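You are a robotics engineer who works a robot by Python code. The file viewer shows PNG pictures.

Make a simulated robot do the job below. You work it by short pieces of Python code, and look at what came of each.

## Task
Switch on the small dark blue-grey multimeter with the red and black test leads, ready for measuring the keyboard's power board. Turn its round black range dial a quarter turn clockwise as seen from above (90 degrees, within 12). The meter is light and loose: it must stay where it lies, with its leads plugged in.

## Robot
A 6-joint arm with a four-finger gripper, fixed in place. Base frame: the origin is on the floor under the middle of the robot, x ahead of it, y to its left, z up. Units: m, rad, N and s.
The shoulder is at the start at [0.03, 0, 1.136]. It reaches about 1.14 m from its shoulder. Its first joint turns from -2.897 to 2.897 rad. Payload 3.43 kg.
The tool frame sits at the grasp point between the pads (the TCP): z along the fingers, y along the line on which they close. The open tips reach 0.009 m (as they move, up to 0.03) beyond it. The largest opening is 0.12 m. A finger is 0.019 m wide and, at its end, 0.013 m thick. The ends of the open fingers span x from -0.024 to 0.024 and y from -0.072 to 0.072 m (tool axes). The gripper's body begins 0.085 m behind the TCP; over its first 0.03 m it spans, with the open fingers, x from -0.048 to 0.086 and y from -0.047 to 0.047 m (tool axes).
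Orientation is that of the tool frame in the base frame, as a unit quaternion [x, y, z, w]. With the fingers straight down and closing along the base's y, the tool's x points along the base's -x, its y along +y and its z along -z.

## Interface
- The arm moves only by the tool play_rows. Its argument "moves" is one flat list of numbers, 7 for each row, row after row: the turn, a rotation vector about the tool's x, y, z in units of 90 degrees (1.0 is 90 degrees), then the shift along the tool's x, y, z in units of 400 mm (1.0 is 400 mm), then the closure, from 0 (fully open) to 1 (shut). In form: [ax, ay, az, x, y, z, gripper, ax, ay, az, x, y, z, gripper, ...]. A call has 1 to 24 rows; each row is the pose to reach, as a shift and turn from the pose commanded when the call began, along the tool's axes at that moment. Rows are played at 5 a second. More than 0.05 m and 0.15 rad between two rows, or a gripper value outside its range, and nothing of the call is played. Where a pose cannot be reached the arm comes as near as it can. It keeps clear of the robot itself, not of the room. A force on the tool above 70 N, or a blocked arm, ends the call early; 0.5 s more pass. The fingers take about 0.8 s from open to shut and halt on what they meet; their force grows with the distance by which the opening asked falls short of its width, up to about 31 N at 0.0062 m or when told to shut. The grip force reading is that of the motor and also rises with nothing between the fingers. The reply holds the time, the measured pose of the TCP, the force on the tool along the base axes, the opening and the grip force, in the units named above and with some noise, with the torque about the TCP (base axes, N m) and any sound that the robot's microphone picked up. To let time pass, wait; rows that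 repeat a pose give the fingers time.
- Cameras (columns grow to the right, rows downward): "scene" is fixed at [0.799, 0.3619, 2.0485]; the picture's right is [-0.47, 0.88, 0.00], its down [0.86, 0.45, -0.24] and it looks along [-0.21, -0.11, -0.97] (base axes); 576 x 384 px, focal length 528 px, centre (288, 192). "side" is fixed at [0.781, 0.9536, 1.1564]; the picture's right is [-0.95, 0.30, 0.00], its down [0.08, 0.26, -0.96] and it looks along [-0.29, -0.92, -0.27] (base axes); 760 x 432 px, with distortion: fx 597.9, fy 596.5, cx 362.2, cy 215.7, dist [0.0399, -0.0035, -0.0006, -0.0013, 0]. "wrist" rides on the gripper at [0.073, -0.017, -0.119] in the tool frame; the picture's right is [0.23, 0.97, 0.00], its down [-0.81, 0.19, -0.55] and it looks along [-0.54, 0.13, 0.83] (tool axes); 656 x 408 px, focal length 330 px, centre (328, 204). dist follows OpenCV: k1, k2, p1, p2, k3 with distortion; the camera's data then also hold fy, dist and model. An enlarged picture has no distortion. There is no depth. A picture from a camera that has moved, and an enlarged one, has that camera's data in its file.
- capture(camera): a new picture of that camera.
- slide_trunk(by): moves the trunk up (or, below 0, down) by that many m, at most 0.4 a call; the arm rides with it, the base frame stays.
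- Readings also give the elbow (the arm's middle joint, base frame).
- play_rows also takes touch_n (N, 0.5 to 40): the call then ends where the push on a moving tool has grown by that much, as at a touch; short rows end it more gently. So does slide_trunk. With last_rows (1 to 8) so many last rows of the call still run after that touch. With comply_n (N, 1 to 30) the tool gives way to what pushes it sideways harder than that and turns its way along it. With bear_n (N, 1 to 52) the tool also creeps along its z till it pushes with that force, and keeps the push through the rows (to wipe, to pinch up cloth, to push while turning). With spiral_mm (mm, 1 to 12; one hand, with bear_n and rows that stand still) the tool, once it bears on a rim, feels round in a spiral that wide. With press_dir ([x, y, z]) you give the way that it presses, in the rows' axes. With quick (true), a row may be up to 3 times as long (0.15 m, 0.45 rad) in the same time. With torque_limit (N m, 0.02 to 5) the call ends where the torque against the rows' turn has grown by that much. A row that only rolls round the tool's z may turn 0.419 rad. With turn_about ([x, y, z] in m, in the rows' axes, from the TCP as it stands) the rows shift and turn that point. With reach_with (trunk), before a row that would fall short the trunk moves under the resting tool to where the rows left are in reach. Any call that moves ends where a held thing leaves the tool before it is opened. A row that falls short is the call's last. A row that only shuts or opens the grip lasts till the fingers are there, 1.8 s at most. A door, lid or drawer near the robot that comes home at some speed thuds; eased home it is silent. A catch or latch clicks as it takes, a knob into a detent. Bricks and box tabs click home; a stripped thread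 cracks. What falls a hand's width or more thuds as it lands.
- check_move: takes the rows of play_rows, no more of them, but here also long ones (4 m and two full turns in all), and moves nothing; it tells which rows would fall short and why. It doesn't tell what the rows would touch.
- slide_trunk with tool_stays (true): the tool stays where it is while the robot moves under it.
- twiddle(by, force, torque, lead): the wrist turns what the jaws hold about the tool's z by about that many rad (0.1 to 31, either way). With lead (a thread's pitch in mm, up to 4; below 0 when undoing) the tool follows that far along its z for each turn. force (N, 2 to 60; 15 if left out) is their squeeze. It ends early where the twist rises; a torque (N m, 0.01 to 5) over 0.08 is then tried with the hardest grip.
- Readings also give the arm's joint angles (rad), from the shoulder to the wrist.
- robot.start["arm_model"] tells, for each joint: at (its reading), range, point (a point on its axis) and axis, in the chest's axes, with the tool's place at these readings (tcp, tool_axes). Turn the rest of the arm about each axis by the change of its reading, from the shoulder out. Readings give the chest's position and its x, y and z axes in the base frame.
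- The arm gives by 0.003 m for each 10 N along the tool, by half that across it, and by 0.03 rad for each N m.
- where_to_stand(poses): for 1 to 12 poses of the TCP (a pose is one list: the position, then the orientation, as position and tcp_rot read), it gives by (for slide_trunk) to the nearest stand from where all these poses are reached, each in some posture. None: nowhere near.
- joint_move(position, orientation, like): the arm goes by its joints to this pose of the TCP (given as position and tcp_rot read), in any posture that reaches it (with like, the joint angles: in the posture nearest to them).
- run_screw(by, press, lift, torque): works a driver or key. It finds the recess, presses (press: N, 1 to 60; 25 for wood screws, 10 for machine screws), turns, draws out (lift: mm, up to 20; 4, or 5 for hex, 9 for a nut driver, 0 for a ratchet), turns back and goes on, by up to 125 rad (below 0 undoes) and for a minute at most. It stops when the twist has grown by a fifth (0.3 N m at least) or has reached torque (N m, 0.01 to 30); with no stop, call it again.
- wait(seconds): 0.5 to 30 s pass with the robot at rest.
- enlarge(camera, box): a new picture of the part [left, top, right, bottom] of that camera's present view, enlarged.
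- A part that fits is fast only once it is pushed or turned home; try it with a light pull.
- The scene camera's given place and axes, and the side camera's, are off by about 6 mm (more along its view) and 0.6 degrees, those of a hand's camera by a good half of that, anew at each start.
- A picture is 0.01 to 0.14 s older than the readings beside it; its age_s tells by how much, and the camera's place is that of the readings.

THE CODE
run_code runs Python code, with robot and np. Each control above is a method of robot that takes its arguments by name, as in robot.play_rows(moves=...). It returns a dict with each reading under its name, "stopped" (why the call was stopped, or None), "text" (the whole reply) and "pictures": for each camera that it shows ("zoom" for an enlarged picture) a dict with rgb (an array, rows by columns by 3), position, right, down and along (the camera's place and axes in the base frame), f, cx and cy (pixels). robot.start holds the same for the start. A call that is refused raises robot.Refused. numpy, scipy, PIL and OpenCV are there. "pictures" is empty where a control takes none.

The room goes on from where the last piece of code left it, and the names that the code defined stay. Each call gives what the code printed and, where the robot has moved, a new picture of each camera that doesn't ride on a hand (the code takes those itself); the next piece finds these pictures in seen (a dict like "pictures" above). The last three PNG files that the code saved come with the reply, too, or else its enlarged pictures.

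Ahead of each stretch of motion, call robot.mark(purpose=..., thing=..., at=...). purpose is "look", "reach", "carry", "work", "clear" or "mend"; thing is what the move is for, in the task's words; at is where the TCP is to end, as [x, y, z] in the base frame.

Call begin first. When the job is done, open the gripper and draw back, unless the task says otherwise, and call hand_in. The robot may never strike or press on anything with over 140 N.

Request:
begin()

```text
The code runs in /workdir/runs/start0.
clock: 0.0
position: [0.2701, 0.3085, 1.0436]
tcp_rot: [0.0, 1.0, 0.0, -0.001]
ft_force: [-0.1, 0.0, -1.0]
ft_torque: [-0.01, 0.01, 0.05]
finger_gap: 0.1195
gripper_force: 0.0
joint angles: [-0.908, 0.021, 0.0, 2.328, 0.0, 1.571, 0.908]
elbow: [0.0356, 0.009, 1.5512]
trunk travel left (down, up): [-0.122, 0.418]
chest position: [0.0012, 0.0022, 1.1344]
chest axes: [[1.0, 0.0, -0.0012], [0.0, 1.0, -0.0017], [0.0012, 0.0017, 1.0]]
at 0 s; pictures: scene, side
```

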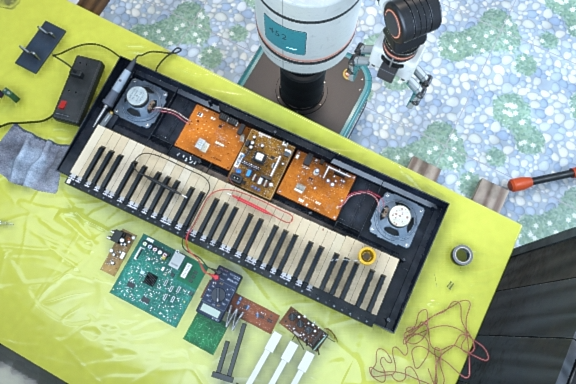

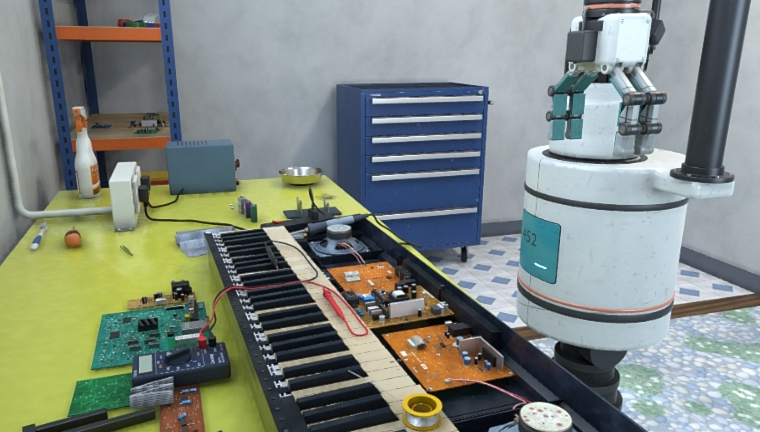

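```python
from PIL import Image
import json
def save(p,n): Image.fromarray(p['rgb']).save(n)
a=robot.enlarge(camera='scene',box=[180,250,276,330]); za=a['pictures']['zoom']; save(za,'a.png')
b=robot.enlarge(camera='side',box=[115,320,245,410]); zb=b['pictures']['zoom']; save(zb,'b.png')
w=robot.capture(camera='wrist')['pictures']['wrist']; save(w,'w.png')
for z in (za,zb,w): print({k:(v if k!='rgb' else v.shape) for k,v in z.items()})
print({k:v for k,v in robot.start.items() if k not in('pictures',)})
```

```text
{'position': array([0.799 , 0.3619, 2.0485]), 'right': array([-0.4662,  0.8847,  0.    ]), 'down': array([ 0.8582,  0.4523, -0.2428]), 'along': array([-0.2148, -0.1132, -0.9701]), 'f': 2532.1, 'cx': 576.0, 'cy': -278.4, 'age_s': 0.083, 'rgb': (384, 576, 3)}
{'position': array([0.781 , 0.9536, 1.1564]), 'right': array([-0.9549,  0.297 ,  0.    ]), 'down': array([ 0.0816,  0.2623, -0.9615]), 'along': array([-0.2856, -0.9181, -0.2747]), 'f': 2886.8, 'cx': 1252.3, 'cy': -501.0, 'age_s': 0.109, 'rgb': (434, 760, 3)}
{'position': array([0.1966, 0.2916, 1.163 ]), 'right': array([-0.2308,  0.973 , -0.0013]), 'down': array([0.8111, 0.1931, 0.5521]), 'along': array([ 0.5375,  0.1264, -0.8337]), 'f': 329.5, 'cx': 328.0, 'cy': 204.0, 'age_s': 0.042, 'rgb': (408, 656, 3)}
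{'stopped': None, 'text': 'clock: 0.0\nposition: [0.2701, 0.3085, 1.0436]\ntcp_rot: [0.0, 1.0, 0.0, -0.001]\nft_force: [-0.1, 0.0, -1.0]\nft_torque: [-0.01, 0.01, 0.05]\nfinger_gap: 0.1195\ngripper_force: 0.0\njoint angles: [-0.908, 0.021, 0.0, 2.328, 0.0, 1.571, 0.908]\nelbow: [0.0356, 0.009, 1.5512]\ntrunk travel left (down, up): [-0.122, 0.418]\nchest position: [0.0012, 0.0022, 1.1344]\nchest axes: [[1.0, 0.0, -0.0012], [0.0, 1.0, -0.0017], [0.0012, 0.0017, 1.0]]', 'clock': 0.0, 'position': [0.2701, 0.3085, 1.0436], 'tcp_rot': [0.0, 1.0, 0.0, -0.001], 'ft_force': [-0.1, 0.0, -1.0], 'ft_torque': [-0.01, 0.01, 0.05], 'finger_gap': 0.1195, 'gripper_force': 0.0, 'joint angles': [-0.908, 0.021, 0.0, 2.328, 0.0, 1.571, 0.908], 'elbow': [0.0356, 0.009, 1.5512], 'trunk travel left (down, up)': [-0.122, 0.418], 'chest position': [0.0012, 0.0022, 1.1344], 'chest axes': [[1.0, 0.0, -0.0012], [0.0, 1.0, -0.0017], [0.0012, 0.0017, 1.0]], 'arm_model': {'at': [-0.90809, 0.02164, 0.0, 2.32827, 0.00017, 1.5701, 0.90827], 'range': [[-2.86234, 2.86234], [-0.90757, 1.46608], [0.0, 0.0], [0.48869, 2.9147], [-2.86234, 2.86234], [-2.00713, 2.00713], [-3.00197, 3.00197]], 'point': [[0.0288, -0.0016, -0.1742], [0.0286, -0.0019, 0.0008], [0.0301, 0.0, 0.1255], [0.0337, 0.0045, 0.4167], [0.2057, 0.225, 0.1534], [0.2672, 0.3038, 0.1536], [0.2673, 0.3039, 0.0886]], 'axis': [[0.0012, 0.0017, -1.0], [0.0, 0.0, 0.0], [0.0, 0.0, 0.0], [0.0, 0.0, 0.0], [0.6152, 0.7884, 0.002], [-0.7884, 0.6152, 0.0003], [0.0014, 0.0023, -1.0]], 'slides': [False, False, False, False, False, False, False], 'tcp': [0.2675, 0.3043, -0.0894], 'tool_axes': [[-1.0, 0.0, -0.0014], [0.0, 1.0, 0.0023], [0.0014, 0.0023, -1.0]]}}
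at 0 s; pictures: a.png, b.png, w.png
```

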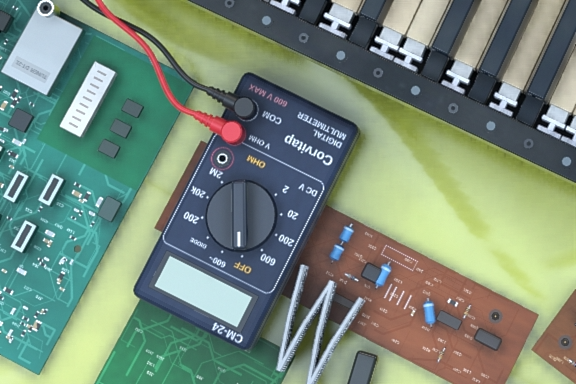

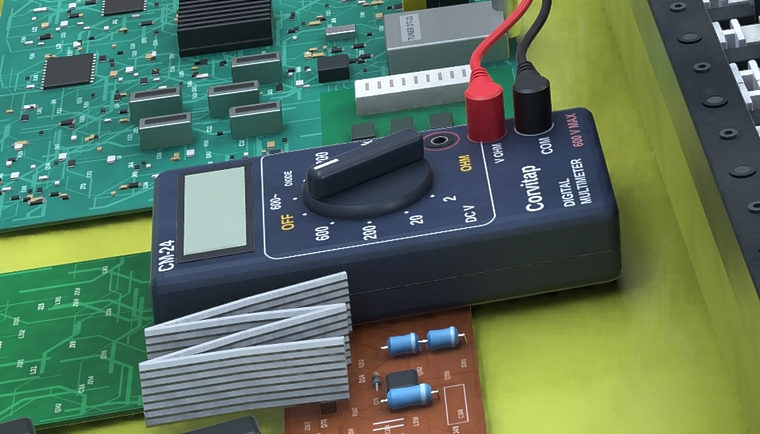

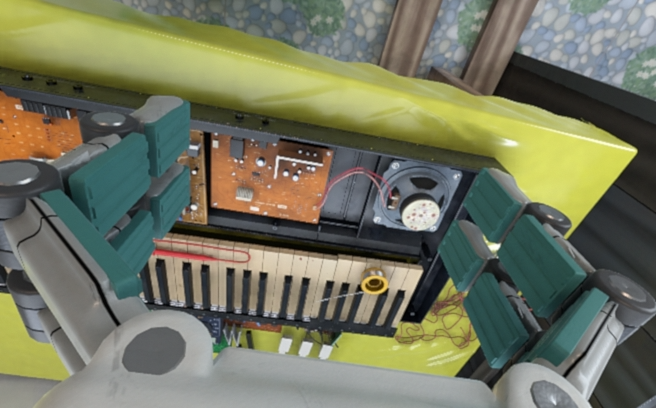

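```python
a=robot.enlarge(camera='scene',box=[196,276,244,312]); za2=a['pictures']['zoom']; save(za2,'a.png')
b=robot.enlarge(camera='side',box=[150,335,215,375]); zb2=b['pictures']['zoom']; save(zb2,'b.png')
for z in (za2,zb2): print({k:(v if k!='rgb' else v.shape) for k,v in z.items()})
def ray(p,u,v):
    d=np.array(p['along'])+np.array(p['right'])*(u-p['cx'])/p['f']+np.array(p['down'])*(v-p['cy'])/p['f']
    return np.array(p['position']),d/np.linalg.norm(d)
def tri(*obs):
    A=np.zeros((3,3));b=np.zeros(3);rs=[]
    for p,u,v in obs:
        o,d=ray(p,u,v);M=np.eye(3)-np.outer(d,d);A+=M;b+=M@o;rs.append((o,M))
    x=np.linalg.solve(A,b)
    return x,[float(np.linalg.norm(M@(x-o))) for o,M in rs]
def onz(p,u,v,z):
    o,d=ray(p,u,v);return o+d*(z-o[2])/d[2]
def proj(p,x):
    d=np.array(x)-p['position'];z=d@p['along']
    return np.array([p['cx']+p['f']*(d@p['right'])/z,p['cy']+p['f']*(d@p['down'])/z])
np.set_printoptions(precision=4,suppress=True)
for n,ua,ub in [('pointer',(239.5,240),(326,163)),('jack',(222,158),(439,140)),('lcd1',(168,256),(185,175)),('lcd2',(252,297),(244,246)),('lcd3',(237,322),(183,257)),('lcd4',(153,285),(185,175)),('lcd1b',(168,256),(244,170)),('red',(232,131),(485,90)),('blk',(245,107),(533,84))]:
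    print(n,tri((za,*ua),(zb,*ub)))
```

```text
{'position': array([0.799 , 0.3619, 2.0485]), 'right': array([-0.4662,  0.8847,  0.    ]), 'down': array([ 0.8582,  0.4523, -0.2428]), 'along': array([-0.2148, -0.1132, -0.9701]), 'f': 5626.8, 'cx': 1013.3, 'cy': -896.0, 'age_s': 0.083, 'rgb': (384, 576, 3)}
{'position': array([0.781 , 0.9536, 1.1564]), 'right': array([-0.9549,  0.297 ,  0.    ]), 'down': array([ 0.0816,  0.2623, -0.9615]), 'along': array([-0.2856, -0.9181, -0.2747]), 'f': 6487.9, 'cx': 2316.1, 'cy': -1289.4, 'age_s': 0.109, 'rgb': (434, 760, 3)}
pointer (array([0.8204, 0.1868, 0.7574]), [0.007545878162983437, 0.007545878162983624])
jack (array([0.7895, 0.157 , 0.7442]), [0.007243456476645306, 0.007243456476645222])
lcd1 (array([0.8521, 0.1573, 0.7445]), [0.00020193870891119697, 0.00020193870891091736])
lcd2 (array([0.8425, 0.2044, 0.7453]), [0.007225405096247254, 0.007225405096247195])
lcd3 (array([0.8574, 0.2036, 0.7442]), [0.006424553270559808, 0.006424553270560262])
lcd4 (array([0.8601, 0.1573, 0.7446]), [0.007732719939655926, 0.007732719939656086])
lcd1b (array([0.8442, 0.1567, 0.7433]), [0.007736628328493018, 0.007736628328492996])
red (array([0.7755, 0.1571, 0.7582]), [0.0072467336623033615, 0.007246733662303383])
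blk (array([0.7619, 0.157 , 0.758 ]), [0.007318028774322091, 0.007318028774322038])
at 0 s; pictures: a.png, b.png
```

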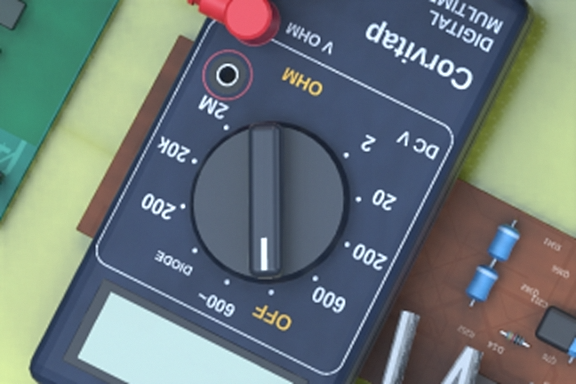

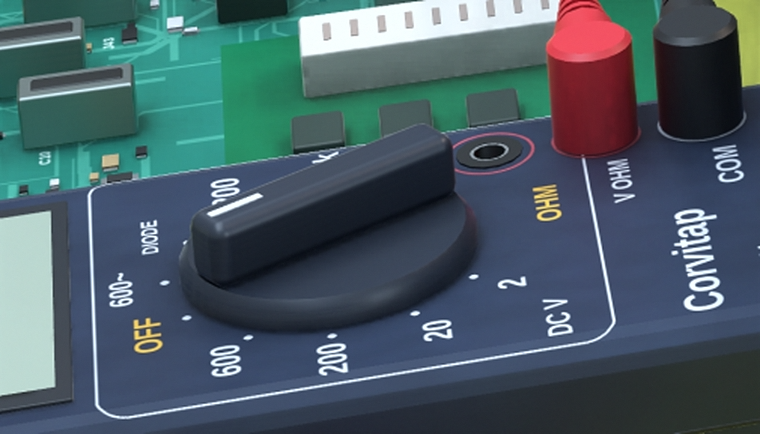

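```python
from scipy.spatial.transform import Rotation as R
p1=onz(za2,264.5,272,0.757);p2=onz(za2,264,125,0.757);print(p1,p2,(p1+p2)/2,np.degrees(np.arctan2(*(p1-p2)[[1,0]])))
def Rt(az):  # fingers down, tool -x at azimuth az (deg)
    return R.from_euler('z',az,degrees=True)*R.from_quat([0,1,0,0])
def rows(p0,R0,poses):
    out=[]
    for p,Rr,g in poses:
        out+=list((R0.inv()*Rr).as_rotvec()/(np.pi/2))+list(R0.inv().apply(np.array(p)-p0)/0.4)+[g]
    return [float(x) for x in out]
P0=np.array(robot.start['position']);R0=R.from_quat(robot.start['tcp_rot'])
print(robot.check_move(moves=rows(P0,R0,[([0.809,0.181,0.9],Rt(28),0.6),([0.809,0.181,0.775],Rt(28),0.8),([0.809,0.181,0.775],Rt(-17),0.8),([0.809,0.181,0.775],Rt(-62),0.8),([0.809,0.181,0.92],Rt(-62),0.8)]))['text'])
a=robot.enlarge(camera='scene',box=[150,180,330,300]); za3=a['pictures']['zoom']; save(za3,'a.png')
b=robot.enlarge(camera='side',box=[130,250,390,398]); zb3=b['pictures']['zoom']; save(zb3,'b.png')
c=robot.enlarge(camera='side',box=[520,50,700,152]); zc=c['pictures']['zoom']; save(zc,'c.png')
```

```text
[0.8311 0.1885 0.757 ] [0.8028 0.1722 0.757 ] [0.817  0.1803 0.757 ] 29.839890908660998
would fall short: row 1, 2, 3, 4, 5 (row 1: the arm would meet the robot's body; short by 0.541 m and 0.471 rad; another posture of the arm reaches the last pose; with reach_with the robot looks for a place from which the rows are in reach)
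at 0 s; pictures: scene, side, a.png, b.png, c.png
```

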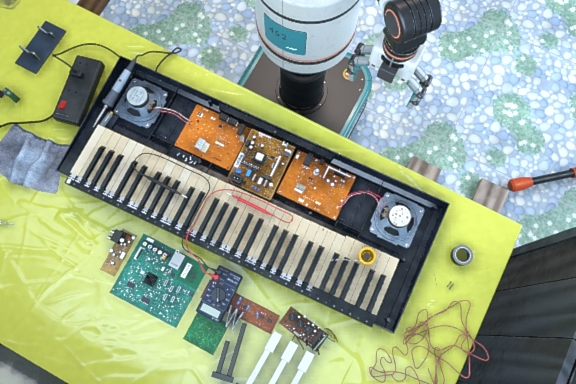

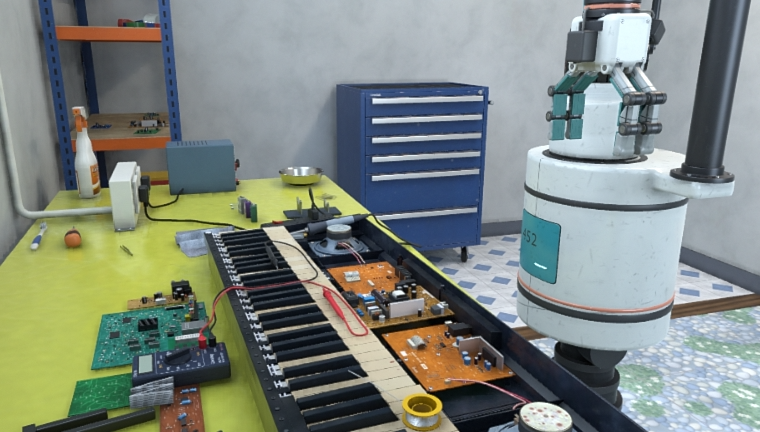

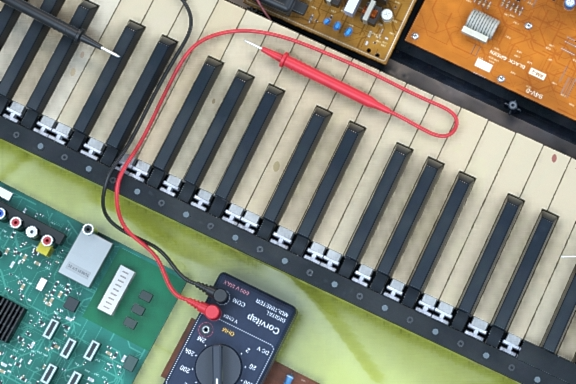

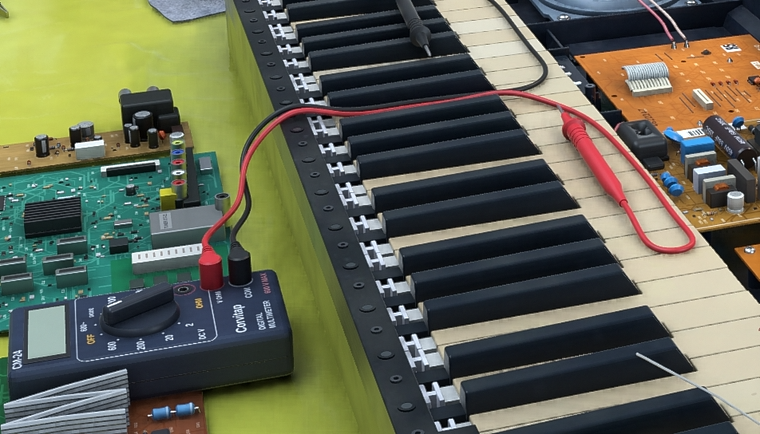

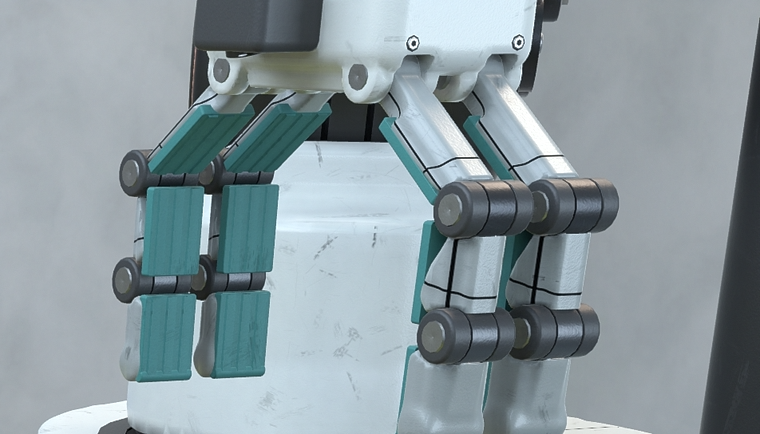

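```python
def sm(t): return t*t*(3-2*t)
def bez(P,t):
    P=[np.array(p,float) for p in P]
    while len(P)>1: P=[a*(1-t)+b*t for a,b in zip(P[:-1],P[1:])]
    return P[0]
def path(P,n):
    ts=np.linspace(0,1,500);pts=np.array([bez(P,t) for t in ts]);s=np.r_[0,np.cumsum(np.linalg.norm(np.diff(pts,axis=0),axis=1))];s/=s[-1]
    return [(bez(P,np.interp(sm(i/n),s,ts)),sm(i/n)) for i in range(1,n+1)]
H=np.array([0.809,0.181,0.875])
for name,P in [('straight',[P0,H]),('curve',[P0,[0.5,0.31,1.0436],[0.79,0.19,1.0],H])]:
    poses=[(p,Rt(29.5*np.clip((s-0.1)/0.9,0,1)),0.68*s) for p,s in path(P,20)]
    print(name,robot.check_move(moves=rows(P0,R0,poses+[([0.809,0.181,0.775],Rt(29.5),0.8),([0.809,0.181,0.775],Rt(-15),0.8),([0.809,0.181,0.775],Rt(-62),0.8),([0.809,0.181,0.92],Rt(-62),0.8)]))['text'])
print(robot.where_to_stand(poses=[list(H)+list(Rt(29.5).as_quat()),[0.809,0.181,0.775]+list(Rt(29.5).as_quat()),[0.809,0.181,0.775]+list(Rt(-62).as_quat())])['text'])
```

```text
straight would fall short: row 3, 4, 5, 6, 7, 8, 9, 10, 11, 12, 13, 14, 15, 16, 17, 18, 19, 20, 21, 22, 23, 24 (row 3: the arm would meet the robot's body; short by 0.005 m and 0.0 rad; another posture of the arm reaches the last pose; with reach_with the robot looks for a place from which the rows are in reach)
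curve would fall short: row 4, 5, 6, 7, 8, 9, 10, 11, 12, 13, 14, 15, 16, 17, 18, 19, 20, 21, 22, 23, 24 (row 4: the arm would meet the robot's body; short by 0.029 m and 0.0 rad; another posture of the arm reaches the last pose; with reach_with the robot looks for a place from which the rows are in reach)
by: 0.0
at 0 s; pictures: scene, side
```

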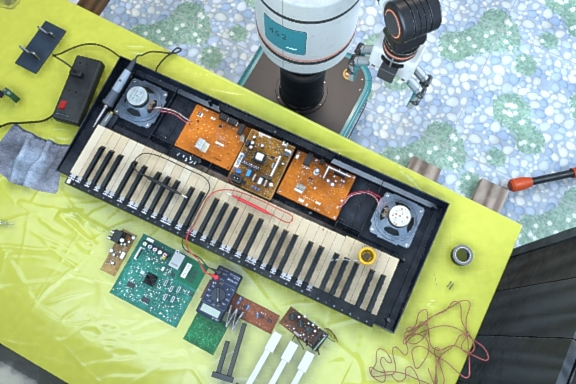

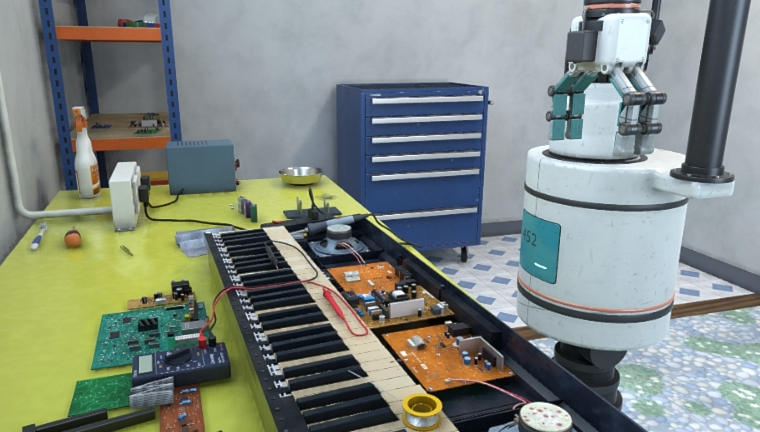

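```python
for d in [(0.1,0,0),(0,0.1,0),(0,-0.1,0),(0,0,0.1),(0,0,-0.1),(0.07,0.07,0),(0.07,-0.07,0),(0.1,0,-0.05),(0.1,0,0.05),(0.1,0,-0.1),(0.1,0,0.1),(0.14,-0.3,0)]:
    print(d,robot.check_move(moves=rows(P0,R0,[(P0+d,R0,0)]))['text'])
r=robot.check_move(moves=rows(P0,R0,[(H,Rt(29.5),0)]));print({k:v for k,v in r.items() if k!='pictures'})
```

```text
(0.1, 0, 0) would fall short: row 1 (row 1: the arm would meet the robot's body; short by 0.066 m and 0.0 rad; the last pose is in reach with the trunk moved by 0.1 m; with reach_with the robot looks for a place from which the rows are in reach)
(0, 0.1, 0) would fall short: row 1 (row 1: the arm would meet the robot's body; short by 0.085 m and 0.0 rad; the last pose is in reach with the trunk moved by 0.15 m; with reach_with the robot looks for a place from which the rows are in reach)
(0, -0.1, 0) every row is in reach
(0, 0, 0.1) every row is in reach
(0, 0, -0.1) would fall short: row 1 (row 1: the arm would meet the robot's body; short by 0.076 m and 0.0 rad; the last pose is in reach with the trunk moved by 0.05 m; with reach_with the robot looks for a place from which the rows are in reach)
(0.07, 0.07, 0) would fall short: row 1 (row 1: the arm would meet the robot's body; short by 0.074 m and 0.0 rad; the last pose is in reach with the trunk moved by 0.1 m; with reach_with the robot looks for a place from which the rows are in reach)
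(0.07, -0.07, 0) every row is in reach
(0.1, 0, -0.05) would fall short: row 1 (row 1: the arm would meet the robot's body; short by 0.09 m and 0.0 rad; the last pose is in reach with the trunk moved by 0.05 m; with reach_with the robot looks for a place from which the rows are in reach)
(0.1, 0, 0.05) would fall short: row 1 (row 1: the arm would meet the robot's body; short by 0.028 m and 0.0 rad; the last pose is in reach with the trunk moved by 0.15 m; with reach_with the robot looks for a place from which the rows are in reach)
(0.1, 0, -0.1) would fall short: row 1 (row 1: the arm would meet the robot's body; short by 0.12 m and 0.0 rad; another posture of the arm reaches the last pose; with reach_with the robot looks for a place from which the rows are in reach)
(0.1, 0, 0.1) would fall short: row 1 (row 1: the arm would meet the robot's body; short by 0.028 m and 0.0 rad; the last pose is in reach with the trunk moved by 0.2 m; with reach_with the robot looks for a place from which the rows are in reach)
(0.14, -0.3, 0) every row is in reach
{'stopped': None, 'text': "would fall short: row 1 (row 1: the arm would meet the robot's body; short by 0.549 m and 0.489 rad; another posture of the arm reaches the last pose; with reach_with the robot looks for a place from which the rows are in reach)", 'would fall short': "row 1 (row 1: the arm would meet the robot's body; short by 0.549 m and 0.489 rad; another posture of the arm reaches the last pose; with reach_with the robot looks for a place from which the rows are in reach)"}
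at 0 s; pictures: scene, side
```

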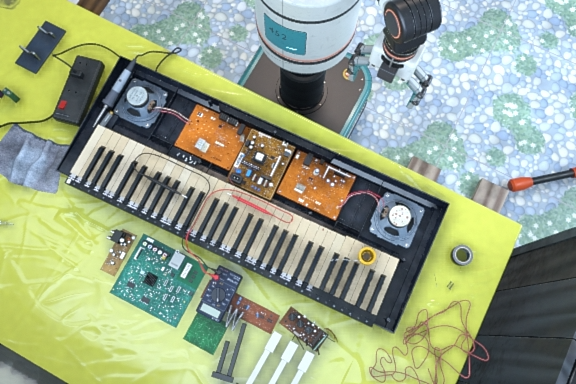

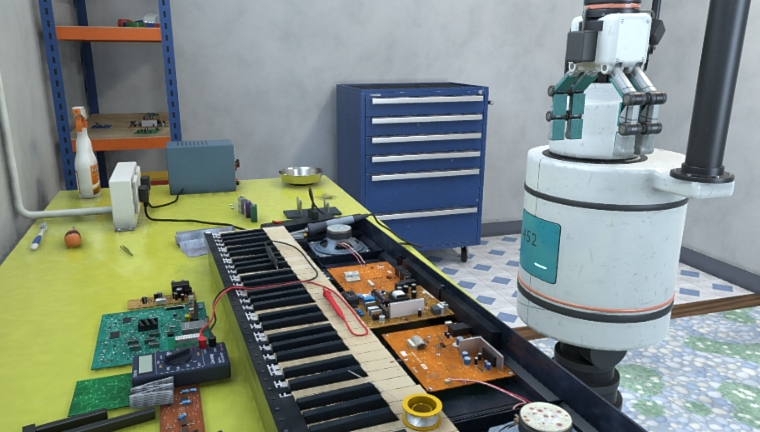

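```python
for name,P in [('c1',[P0,[0.40,0.20,1.0436],[0.76,0.18,1.02],H]),('c2',[P0,[0.39,0.16,1.05],[0.76,0.18,1.02],H]),('c3',[P0,[0.38,0.12,1.05],[0.76,0.17,1.02],H]),('c4',[P0,[0.38,0.06,1.05],[0.76,0.15,1.02],H])]:
    poses=[(p,Rt(29.5*s),0.68*s) for p,s in path(P,20)]
    print(name,robot.check_move(moves=rows(P0,R0,poses+[([0.809,0.181,0.775],Rt(29.5),0.8),([0.809,0.181,0.775],Rt(-15),0.8),([0.809,0.181,0.775],Rt(-62),0.8),([0.809,0.181,0.92],Rt(-62),0.8)]))['text'])
```

```text
c1 would fall short: row 5, 6, 7, 8, 9, 10, 11, 12, 13, 14, 15, 16, 17, 18, 19, 20, 21, 22, 23, 24 (row 5: the arm would meet the robot's body; short by 0.02 m and 0.017 rad; another posture of the arm reaches the last pose; with reach_with the robot looks for a place from which the rows are in reach)
c2 would fall short: row 6, 7, 8, 9, 10, 11, 12, 13, 14, 15, 16, 17, 18, 19, 20, 21, 22, 23, 24 (row 6: the arm would meet the robot's body; short by 0.029 m and 0.017 rad; another posture of the arm reaches the last pose; with reach_with the robot looks for a place from which the rows are in reach)
c3 would fall short: row 6, 7, 8, 9, 10, 11, 12, 13, 14, 15, 16, 17, 18, 19, 20, 21, 22, 23, 24 (row 6: the arm would meet the robot's body; short by 0.005 m and 0.0 rad; another posture of the arm reaches the last pose; with reach_with the robot looks for a place from which the rows are in reach)
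c4 would fall short: row 7, 8, 9, 10, 11, 12, 13, 14, 15, 16, 17, 18, 19, 20, 21, 22, 23, 24 (row 7: the arm would meet the robot's body; short by 0.015 m and 0.017 rad; another posture of the arm reaches the last pose; with reach_with the robot looks for a place from which the rows are in reach)
at 0 s; pictures: scene, side
```

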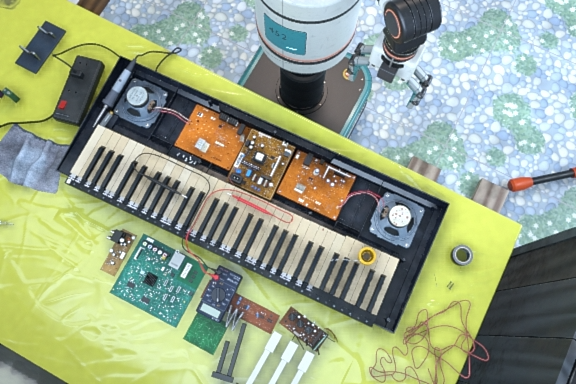

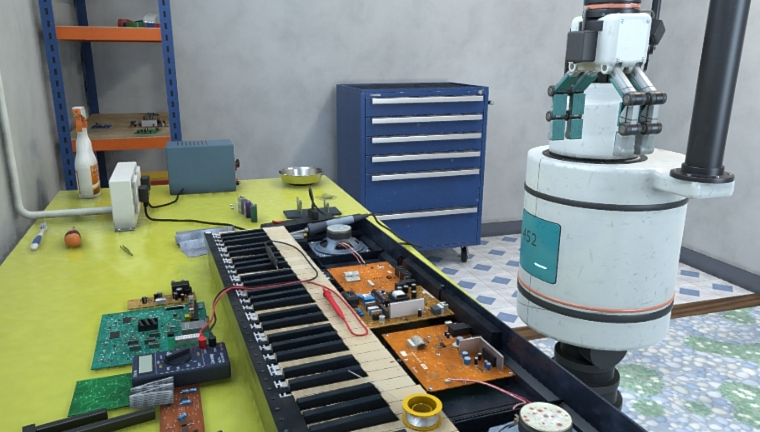

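```python
import re
def pol(r,az,z): return np.array([0.03+r*np.cos(np.radians(az)),r*np.sin(np.radians(az)),z])
def chk(poses):
    t=robot.check_move(moves=rows(P0,R0,poses))['text']
    m=re.search(r'\(row (\d+): ([^;]*); (short by [^;)]*)',t)
    return m.groups() if m else t
for az in [80,65,52,40,30,20,10,0,-10,-20,-30,-45,-60]:
    pre=[(pol(0.39,a,1.0436),R0,0) for a in np.linspace(52,az,5)[1:]]
    print(az,chk(pre+[(pol(0.75,az,1.0436),R0,0)]),chk(pre+[(pol(0.39,az,0.88),R0,0)]),chk(pre+[(pol(0.45,az,1.2),R0,0),(pol(0.75,az,1.2),R0,0)]))
```

```text
80 ('2', "the arm would meet the robot's body", 'short by 0.036 m and 0.0 rad') ('2', "the arm would meet the robot's body", 'short by 0.036 m and 0.0 rad') ('2', "the arm would meet the robot's body", 'short by 0.036 m and 0.0 rad')
65 ('3', "the arm would meet the robot's body", 'short by 0.011 m and 0.0 rad') ('3', "the arm would meet the robot's body", 'short by 0.011 m and 0.0 rad') ('3', "the arm would meet the robot's body", 'short by 0.011 m and 0.0 rad')
52 ('5', "the arm would meet the robot's body", 'short by 0.337 m and 0.0 rad') ('5', "the arm would meet the robot's body", 'short by 0.141 m and 0.0 rad') ('5', "the arm would meet the robot's body", 'short by 0.048 m and 0.0 rad')
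40 ('5', "the arm would meet the robot's body", 'short by 0.347 m and 0.0 rad') ('5', "the arm would meet the robot's body", 'short by 0.15 m and 0.0 rad') ('6', "the arm would meet the robot's body", 'short by 0.301 m and 0.0 rad')
30 ('5', "the arm would meet the robot's body", 'short by 0.351 m and 0.0 rad') ('5', "the arm would meet the robot's body", 'short by 0.154 m and 0.0 rad') ('6', "the arm would meet the robot's body", 'short by 0.272 m and 0.0 rad')
20 ('5', "the arm would meet the robot's body", 'short by 0.351 m and 0.0 rad') ('5', "the arm would meet the robot's body", 'short by 0.155 m and 0.0 rad') ('6', "the arm would meet the robot's body", 'short by 0.261 m and 0.0 rad')
10 ('5', "the arm would meet the robot's body", 'short by 0.35 m and 0.0 rad') ('5', "the arm would meet the robot's body", 'short by 0.154 m and 0.0 rad') ('6', "the arm would meet the robot's body", 'short by 0.259 m and 0.0 rad')
0 ('5', "the arm would meet the robot's body", 'short by 0.342 m and 0.0 rad') ('5', "the arm would meet the robot's body", 'short by 0.145 m and 0.0 rad') ('6', "the arm would meet the robot's body", 'short by 0.251 m and 0.0 rad')
-10 every row is in reach every row is in reach every row is in reach
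-20 every row is in reach every row is in reach every row is in reach
-30 every row is in reach every row is in reach every row is in reach
-45 every row is in reach every row is in reach every row is in reach
-60 every row is in reach every row is in reach every row is in reach
at 0 s; pictures: scene, side
```

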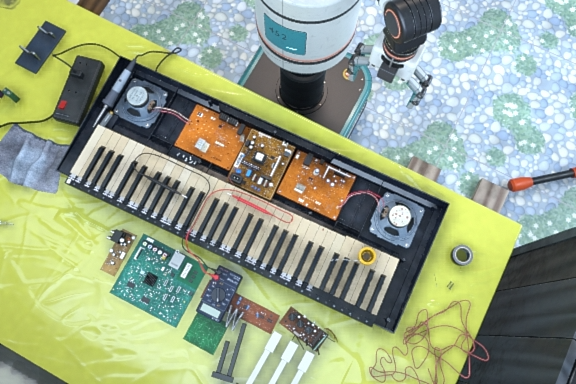

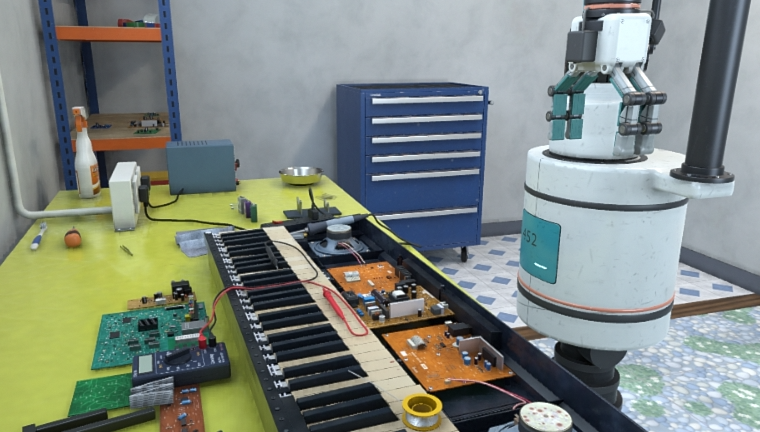

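```python
from scipy.interpolate import BSpline
def trap(t,a=0.16):
    v=1/(1-a)
    return v*t*t/(2*a) if t<a else (1-v*(1-t)**2/(2*a) if t>1-a else v*(t-a/2))
def spl(C,n,k=3):
    C=np.array(C);m=len(C);kn=np.r_[[0]*k,np.linspace(0,1,m-k+1),[1]*k];S=BSpline(kn,C,k)
    ts=np.linspace(0,1,1000);pts=S(ts);s=np.r_[0,np.cumsum(np.linalg.norm(np.diff(pts,axis=0),axis=1))];L=s[-1];s/=L
    return [(S(np.interp(trap(i/n),s,ts)),trap(i/n)) for i in range(1,n+1)],L
cands={}
for y in [-0.04,-0.06,-0.08,-0.10,-0.12]:
    C=[P0,[0.36,0.22,1.0436],[0.41,0.08,1.0436],[0.41,y,1.04],[0.55,y-0.01,1.0],[0.76,0.13,0.95],H]
    pp,L=spl(C,24)
    poses=[(p,Rt(29.5*sm(s)),0.66*sm(s)) for p,s in pp];cands[y]=poses
    print(y,round(L,3),max(np.linalg.norm(np.diff([p for p,_ in pp],axis=0),axis=1)),chk(poses))
print(chk(cands[-0.10][1::2]+[([0.809,0.181,0.775],Rt(29.5),0.8),([0.809,0.181,0.775],Rt(-15),0.8),([0.809,0.181,0.775],Rt(-66),0.8),([0.809,0.181,0.92],Rt(-66),0.8)]))
```

```text
-0.04 0.861 0.04271234950527495 ('11', "the arm would meet the robot's body", 'short by 0.007 m and 0.0 rad')
-0.06 0.888 0.044056349691171406 every row is in reach
-0.08 0.916 0.045443576549773455 every row is in reach
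-0.1 0.945 0.046869201884728026 every row is in reach
-0.12 0.974 0.04832875873045577 every row is in reach
every row is in reach
at 0 s; pictures: scene, side
```

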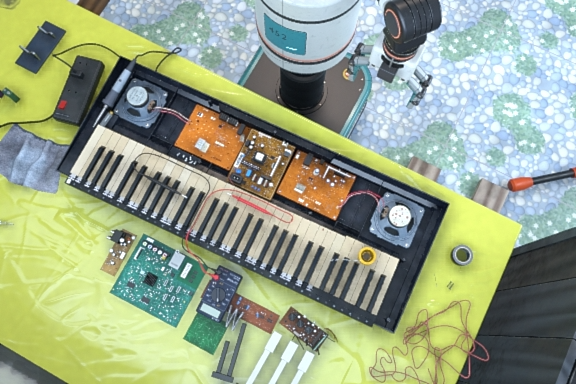

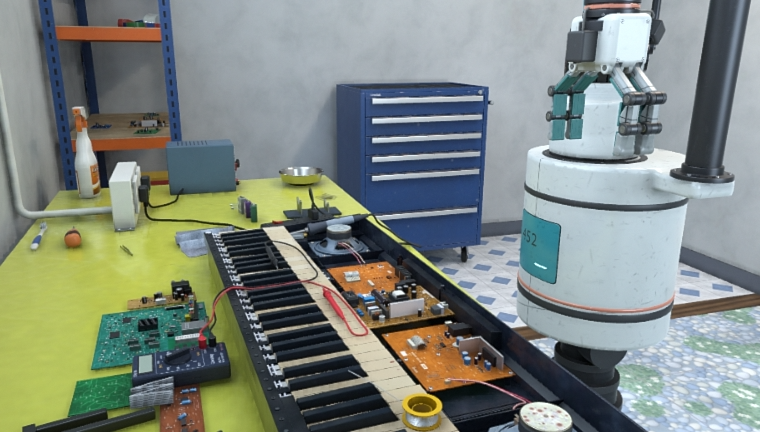

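```python
kb=tri((za3,247,42),(zb3,558,104));print('keys',kb);assert kb[0][2]<0.83
robot.mark(purpose='reach',thing="the multimeter's range dial",at=[float(x) for x in H])
r=robot.play_rows(moves=rows(P0,R0,cands[-0.08]));print(r['text'])
Pc,Rc=H.copy(),Rt(29.5);r1=r
w1=robot.capture(camera='wrist')['pictures']['wrist'];save(w1,'w.png')
u=proj(w1,[0.809,0.181,0.752]);print(u)
w1z=robot.enlarge(camera='wrist',box=[int(u[0]-82),int(u[1]-51),int(u[0]+82),int(u[1]+51)])['pictures']['zoom'];save(w1z,'a.png')
s1=robot.enlarge(camera='side',box=[70,250,290,376])['pictures']['zoom'];save(s1,'b.png')
```

```text
keys (array([0.5854, 0.0842, 0.7857]), [0.006485200030695038, 0.006485200030695036])
clock: 5.9
position: [0.8071, 0.18, 0.8777]
tcp_rot: [-0.255, 0.967, 0.001, 0.002]
ft_force: [0.4, 0.6, 0.3]
ft_torque: [0.0, 0.01, 0.01]
finger_gap: 0.0403
gripper_force: 0.1
joint angles: [-0.227, 1.086, 0.0, 2.133, 0.002, 1.564, -0.286]
elbow: [0.39, 0.082, 1.3301]
joints allow a turn about the tool's z of: [3.142, -2.618]
trunk travel left (down, up): [-0.122, 0.418]
chest position: [0.0047, 0.0021, 1.1352]
chest axes: [[1.0, 0.0, -0.0042], [0.0, 1.0, -0.0014], [0.0042, 0.0014, 1.0]]
[327.2767 107.4616]
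at 6 s; pictures: scene, side, w.png, a.png, b.png
```

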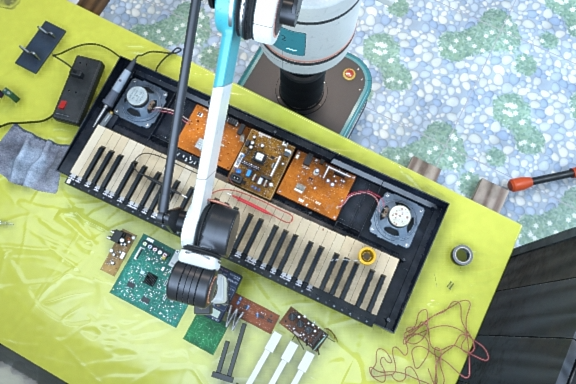

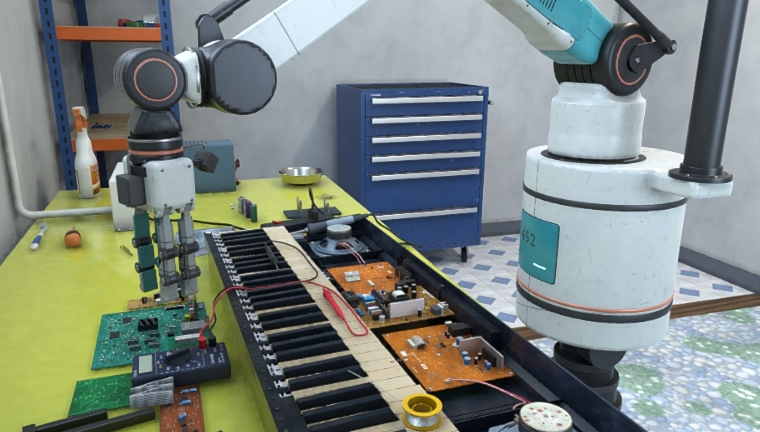

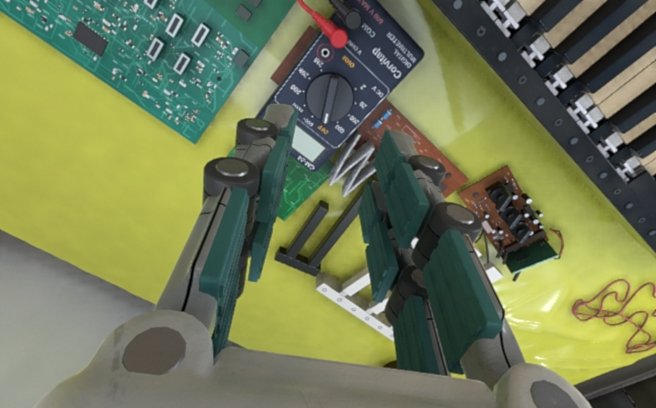

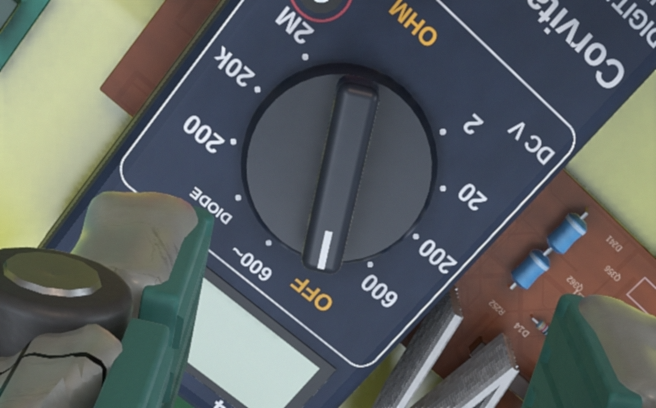

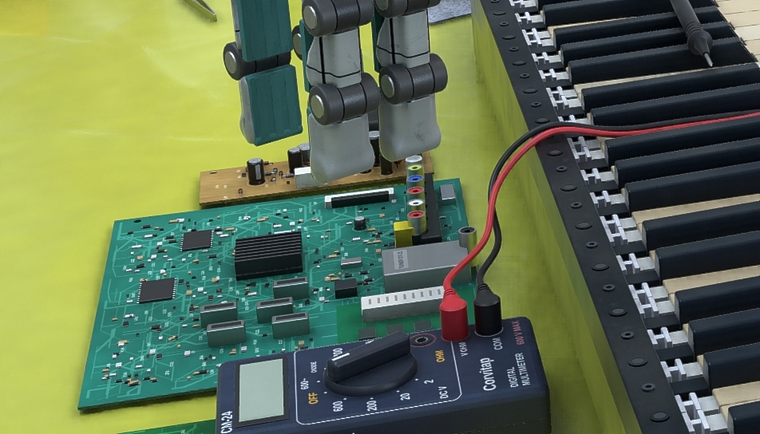

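```python
s1f=robot.enlarge(camera='side',box=[120,262,220,319])['pictures']['zoom'];save(s1f,'b.png')
w1f=robot.enlarge(camera='wrist',box=[150,90,500,308])['pictures']['zoom'];save(w1f,'a.png')
dw={'2M':(305,56.5),'20k':(257.5,89.5),'200o':(233,141.5),'di':(238,197.5),'600a':(268.5,243),'600':(370,264),'200':(416.5,236.5),'20':(443.5,188.5),'2':(443,131.5),'pi':(328,231),'po':(321.5,268)}
da={'2M':(226,127),'20k':(194.5,160.5),'200o':(183,205.5),'di':(195,250),'600a':(227,282),'off':(271.5,292),'600':(315,278),'200':(347,244.5),'20':(358.5,199),'2':(346,155),'pi':(264,238),'po':(264.5,270),'jack':(227.5,75)}
db={'600a':(165,283),'off':(187,318),'600':(248,338),'200':(332.5,336),'20':(415,313),'2':(474,277),'pi':(260,196),'po':(211,213.5),'jack':(490,151)}
for k in dw:
    if k in db: print(k,tri((w1z,*dw[k]),(zb2,*db[k])))
print({k:v for k,v in w1z.items() if k!='rgb'})
print(robot.capture(camera='wrist')['text'])
```

```text
600a (array([0.8232, 0.179 , 0.744 ]), [0.0010093785228940124, 0.0010093785228941648])
600 (array([0.8131, 0.1965, 0.7441]), [0.00072840286526231, 0.0007284028652621916])
200 (array([0.803 , 0.1993, 0.7442]), [0.0006123723782324388, 0.0006123723782320461])
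20 (array([0.793 , 0.1965, 0.7441]), [0.00047132341251179285, 0.0004713234125117006])
2 (array([0.7857, 0.1889, 0.7438]), [0.0004398796727407871, 0.00043987967274114665])
pi (array([0.8107, 0.1832, 0.7562]), [0.0008541916888019813, 0.0008541916888017667])
po (array([0.8166, 0.1869, 0.7568]), [0.0009126544945907783, 0.0009126544945903706])
{'position': array([0.7521, 0.1292, 0.9968]), 'right': array([-0.6781,  0.7349,  0.0001]), 'down': array([0.6109, 0.5637, 0.556 ]), 'along': array([ 0.4085,  0.3771, -0.8312]), 'f': 1317.9, 'cx': 332.0, 'cy': 592.0, 'age_s': 0.038}
taken
at 6 s; pictures: b.png, a.png
```

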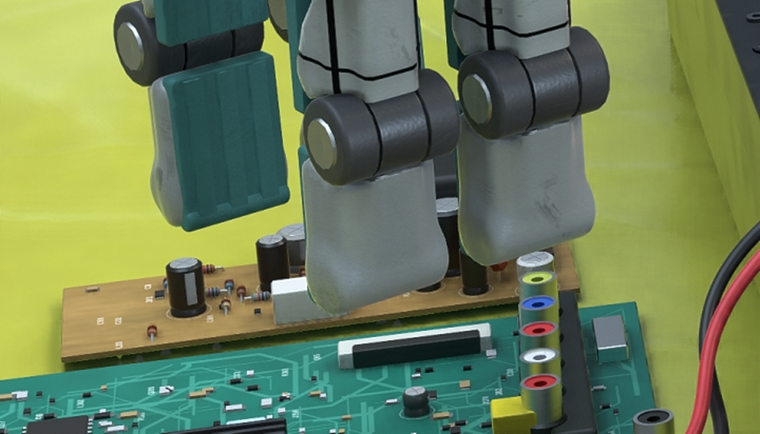

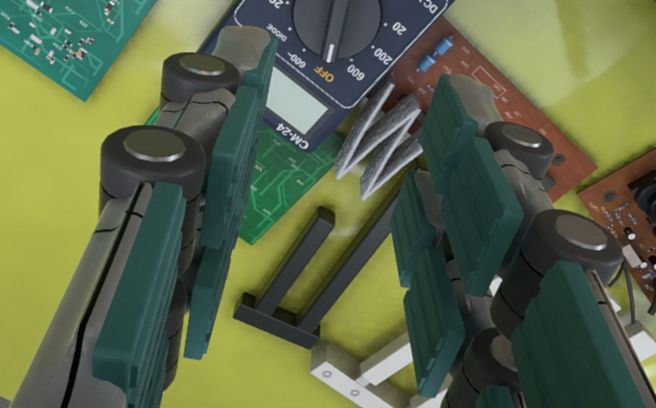

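```python
from scipy.optimize import least_squares
def adj(p,e):
    B=np.array([p['right'],p['down'],p['along']]).T
    B2=B@R.from_rotvec(e[3:]).as_matrix()
    return dict(position=np.array(p['position'])+B@e[:3],right=B2[:,0],down=B2[:,1],along=B2[:,2],f=p['f'],cx=p['cx'],cy=p['cy'])
obs=[(0,za2,k,v) for k,v in da.items()]+[(1,zb2,k,v) for k,v in db.items()]+[(2,w1z,k,v) for k,v in dw.items()]
obs+=[(0,za3,'probe',(247,42)),(1,zb3,'probe',(558,104))]
g=r1['finger_gap']/2
fobs=[(2,w1f,r1,(0.024,-g),0,(278,39)),(2,w1f,r1,(0.024,g),0,(443,75)),(2,w1f,r1,(-0.005,g),0,(408,171)),(2,w1f,r1,(-0.024,g),0,(391,217)),
      (1,s1f,r1,(-0.024,-g),0,(190,231)),(1,s1f,r1,(-0.005,-g),0,(290,202))]
fobs+=[(1,zc,robot.start,(x,-0.05975),None,uv) for x,uv in [(-0.024,(139,381)),(-0.005,(191,379)),(0.005,(215,378)),(0.024,(265,376))]]
order=['off','600','200','20','2',None,None,'2M','20k','200o','di','600a']
def BA():
    keys=sorted({o[2] for o in obs})
    X0=np.array([tri(*[(p,*uv) for c,p,k,uv in obs if k==kk])[0] for kk in keys])
    def res(x,show=False):
        E=x[:18].reshape(3,6);e=x[18:20];X=dict(zip(keys,x[20:].reshape(-1,3)));out=[]
        for c,p,k,uv in obs: out+=list((proj(adj(p,E[c]),X[k])-uv)/1.0)
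        for c,p,rr,xy,ei,uv in fobs:
            P=np.array(rr['position'])+R.from_quat(rr['tcp_rot']).apply([*xy,0.009 if ei is None else e[ei]])
            d=proj(adj(p,E[c]),P)-uv;out+=list(d/3.0)
            if show: print(c,xy,d)
        for c,s in enumerate([1,1,.55]): out+=list(E[c,:3]/(0.0045*s))+list(E[c,3:]/(0.007*s))
        out+=list((e-0.028)/0.004)
        return np.array(out)
    s=least_squares(res,np.r_[np.zeros(18),0.028,0.028,X0.ravel()],x_scale=0.01);res(s.x,True)
    E=s.x[:18].reshape(3,6);X=dict(zip(keys,s.x[20:].reshape(-1,3)));print('cost',s.cost,'\n',E,'ext',s.x[18:20])
    A=np.array([[1,np.cos(i*np.pi/6),np.sin(i*np.pi/6)] for i,k in enumerate(order) if k]);Y=np.array([X[k] for k in order if k])
    c,a,b=np.linalg.lstsq(A,Y,rcond=None)[0];n=np.cross(a,b)
    print('centre',c,'az',np.degrees(np.arctan2(a[1],a[0])),'r',np.linalg.norm(a),np.linalg.norm(b),'n',n/np.linalg.norm(n),'ptr',X['pi'],X['po'])
    return E,X,c,s.x[18:20]
E,X,Cd,ext=BA()
print('red plug',tri((adj(za,E[0]),232,131),(adj(zb,E[1]),485,90)))
for uv in [(250,200),(280,200),(264.5,277),(264,122)]: print(onz(adj(za2,E[0]),*uv,X['pi'][2]))
for dz in [0,0.002,0.004,0.006,0.012]: print(dz,proj(adj(zb2,E[1]),Cd+R.from_euler('z',29.5,degrees=True).apply([0,0.0037,dz])))
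```

```text
2 (0.024, -0.02015) [ 3.741  -4.2983]
2 (0.024, 0.02015) [-1.0703 -3.8734]
2 (-0.005, 0.02015) [-0.0314 -0.5284]
2 (-0.024, 0.02015) [-2.054  9.118]
1 (-0.024, -0.02015) [-1.2783  1.1355]
1 (-0.005, -0.02015) [ 0.6859 -0.5688]
1 (-0.024, -0.05975) [-0.6676  1.2064]
1 (-0.005, -0.05975) [-1.8509  0.4775]
1 (0.005, -0.05975) [0.6302 0.0555]
1 (0.024, -0.05975) [ 0.4499 -0.6199]
cost 12.608041266720967 
 [[ 0.     -0.0028  0.0025  0.008   0.0012 -0.0028]
 [ 0.0001 -0.0015  0.0008  0.0035 -0.0036 -0.0005]
 [-0.0014 -0.0009  0.0018 -0.0021 -0.0027  0.0014]] ext [0.0293 0.028 ]
centre [0.8045 0.1768 0.7479] az 30.30677851006123 r 0.019928154369623547 0.01991237768420655 n [0.0006 0.0058 1.    ] ptr [0.812 0.181 0.76 ] [0.8178 0.1847 0.7605]
red plug (array([0.7704, 0.1535, 0.7617]), [0.0001003996233199333, 0.00010039962332015581])
[0.8061 0.1741 0.76  ]
[0.803  0.1801 0.76  ]
[0.8193 0.1854 0.76  ]
[0.7896 0.1683 0.76  ]
0 [345.6959 268.2857]
0.002 [344.3768 254.0027]
0.004 [343.0559 239.7006]
0.006 [341.7333 225.3795]
0.012 [337.7548 182.3014]
at 6 s; pictures: none, as the robot has not moved
```

```python
from scipy.spatial.transform import Slerp
T=np.array([0.8045,0.1768,0.803]);Pn=Pc+(T-np.array(r['position']));Rn=Rt(30)
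S=Slerp([0,1],R.concatenate([Rc,Rn]));n=6
poses=[(Pc+(Pn-Pc)*sm(i/n),S(sm(i/n)),0.66+(0.81-0.66)*sm(i/n)) for i in range(1,n+1)]
robot.mark(purpose='reach',thing="the multimeter's range dial",at=[float(x) for x in T])
r=robot.play_rows(moves=rows(Pc,Rc,poses));print(r['text']);Pc,Rc=Pn,Rn;r2=r
w2=robot.capture(camera='wrist')['pictures']['wrist'];save(w2,'w.png')
u=proj(w2,[0.8045,0.1768,0.756]);print(u)
w2z=robot.enlarge(camera='wrist',box=[int(u[0]-102),int(u[1]-60),int(u[0]+103),int(u[1]+68)])['pictures']['zoom'];save(w2z,'a.png')
s2=robot.enlarge(camera='side',box=[128,315,228,372])['pictures']['zoom'];save(s2,'b.png')
for k in X: print(k,proj(adj(w2z,E[2]),X[k]))
```

```text
clock: 7.5
position: [0.8063, 0.1733, 0.8023]
tcp_rot: [-0.256, 0.967, 0.0, 0.0]
ft_force: [-1.0, -0.2, -0.2]
ft_torque: [0.0, 0.01, -0.03]
finger_gap: 0.0235
gripper_force: 0.1
joint angles: [-0.22, 1.203, 0.0, 2.232, 0.0, 1.567, -0.298]
elbow: [0.4087, 0.0867, 1.2858]
joints allow a turn about the tool's z of: [3.316, -2.618]
trunk travel left (down, up): [-0.122, 0.418]
chest position: [0.0048, 0.002, 1.1351]
chest axes: [[1.0, 0.0, -0.0043], [0.0, 1.0, -0.0014], [0.0043, 0.0014, 1.0]]
[330.459  152.3098]
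2 [447.5925 142.3577]
20 [446.4678 197.7012]
200 [417.1566 243.1084]
200o [226.4073 150.67  ]
20k [252.2409  99.9672]
2M [302.9409  67.4741]
600 [368.3925 268.6748]
600a [263.6537 247.7266]
di [231.6419 204.6958]
jack [320.7918  -2.2033]
off [313.6686 270.6992]
pi [326.4733 248.558 ]
po [319.0172 284.3231]
probe [ 4260.6776 -9046.6703]
at 7 s; pictures: scene, side, w.png, a.png, b.png
```

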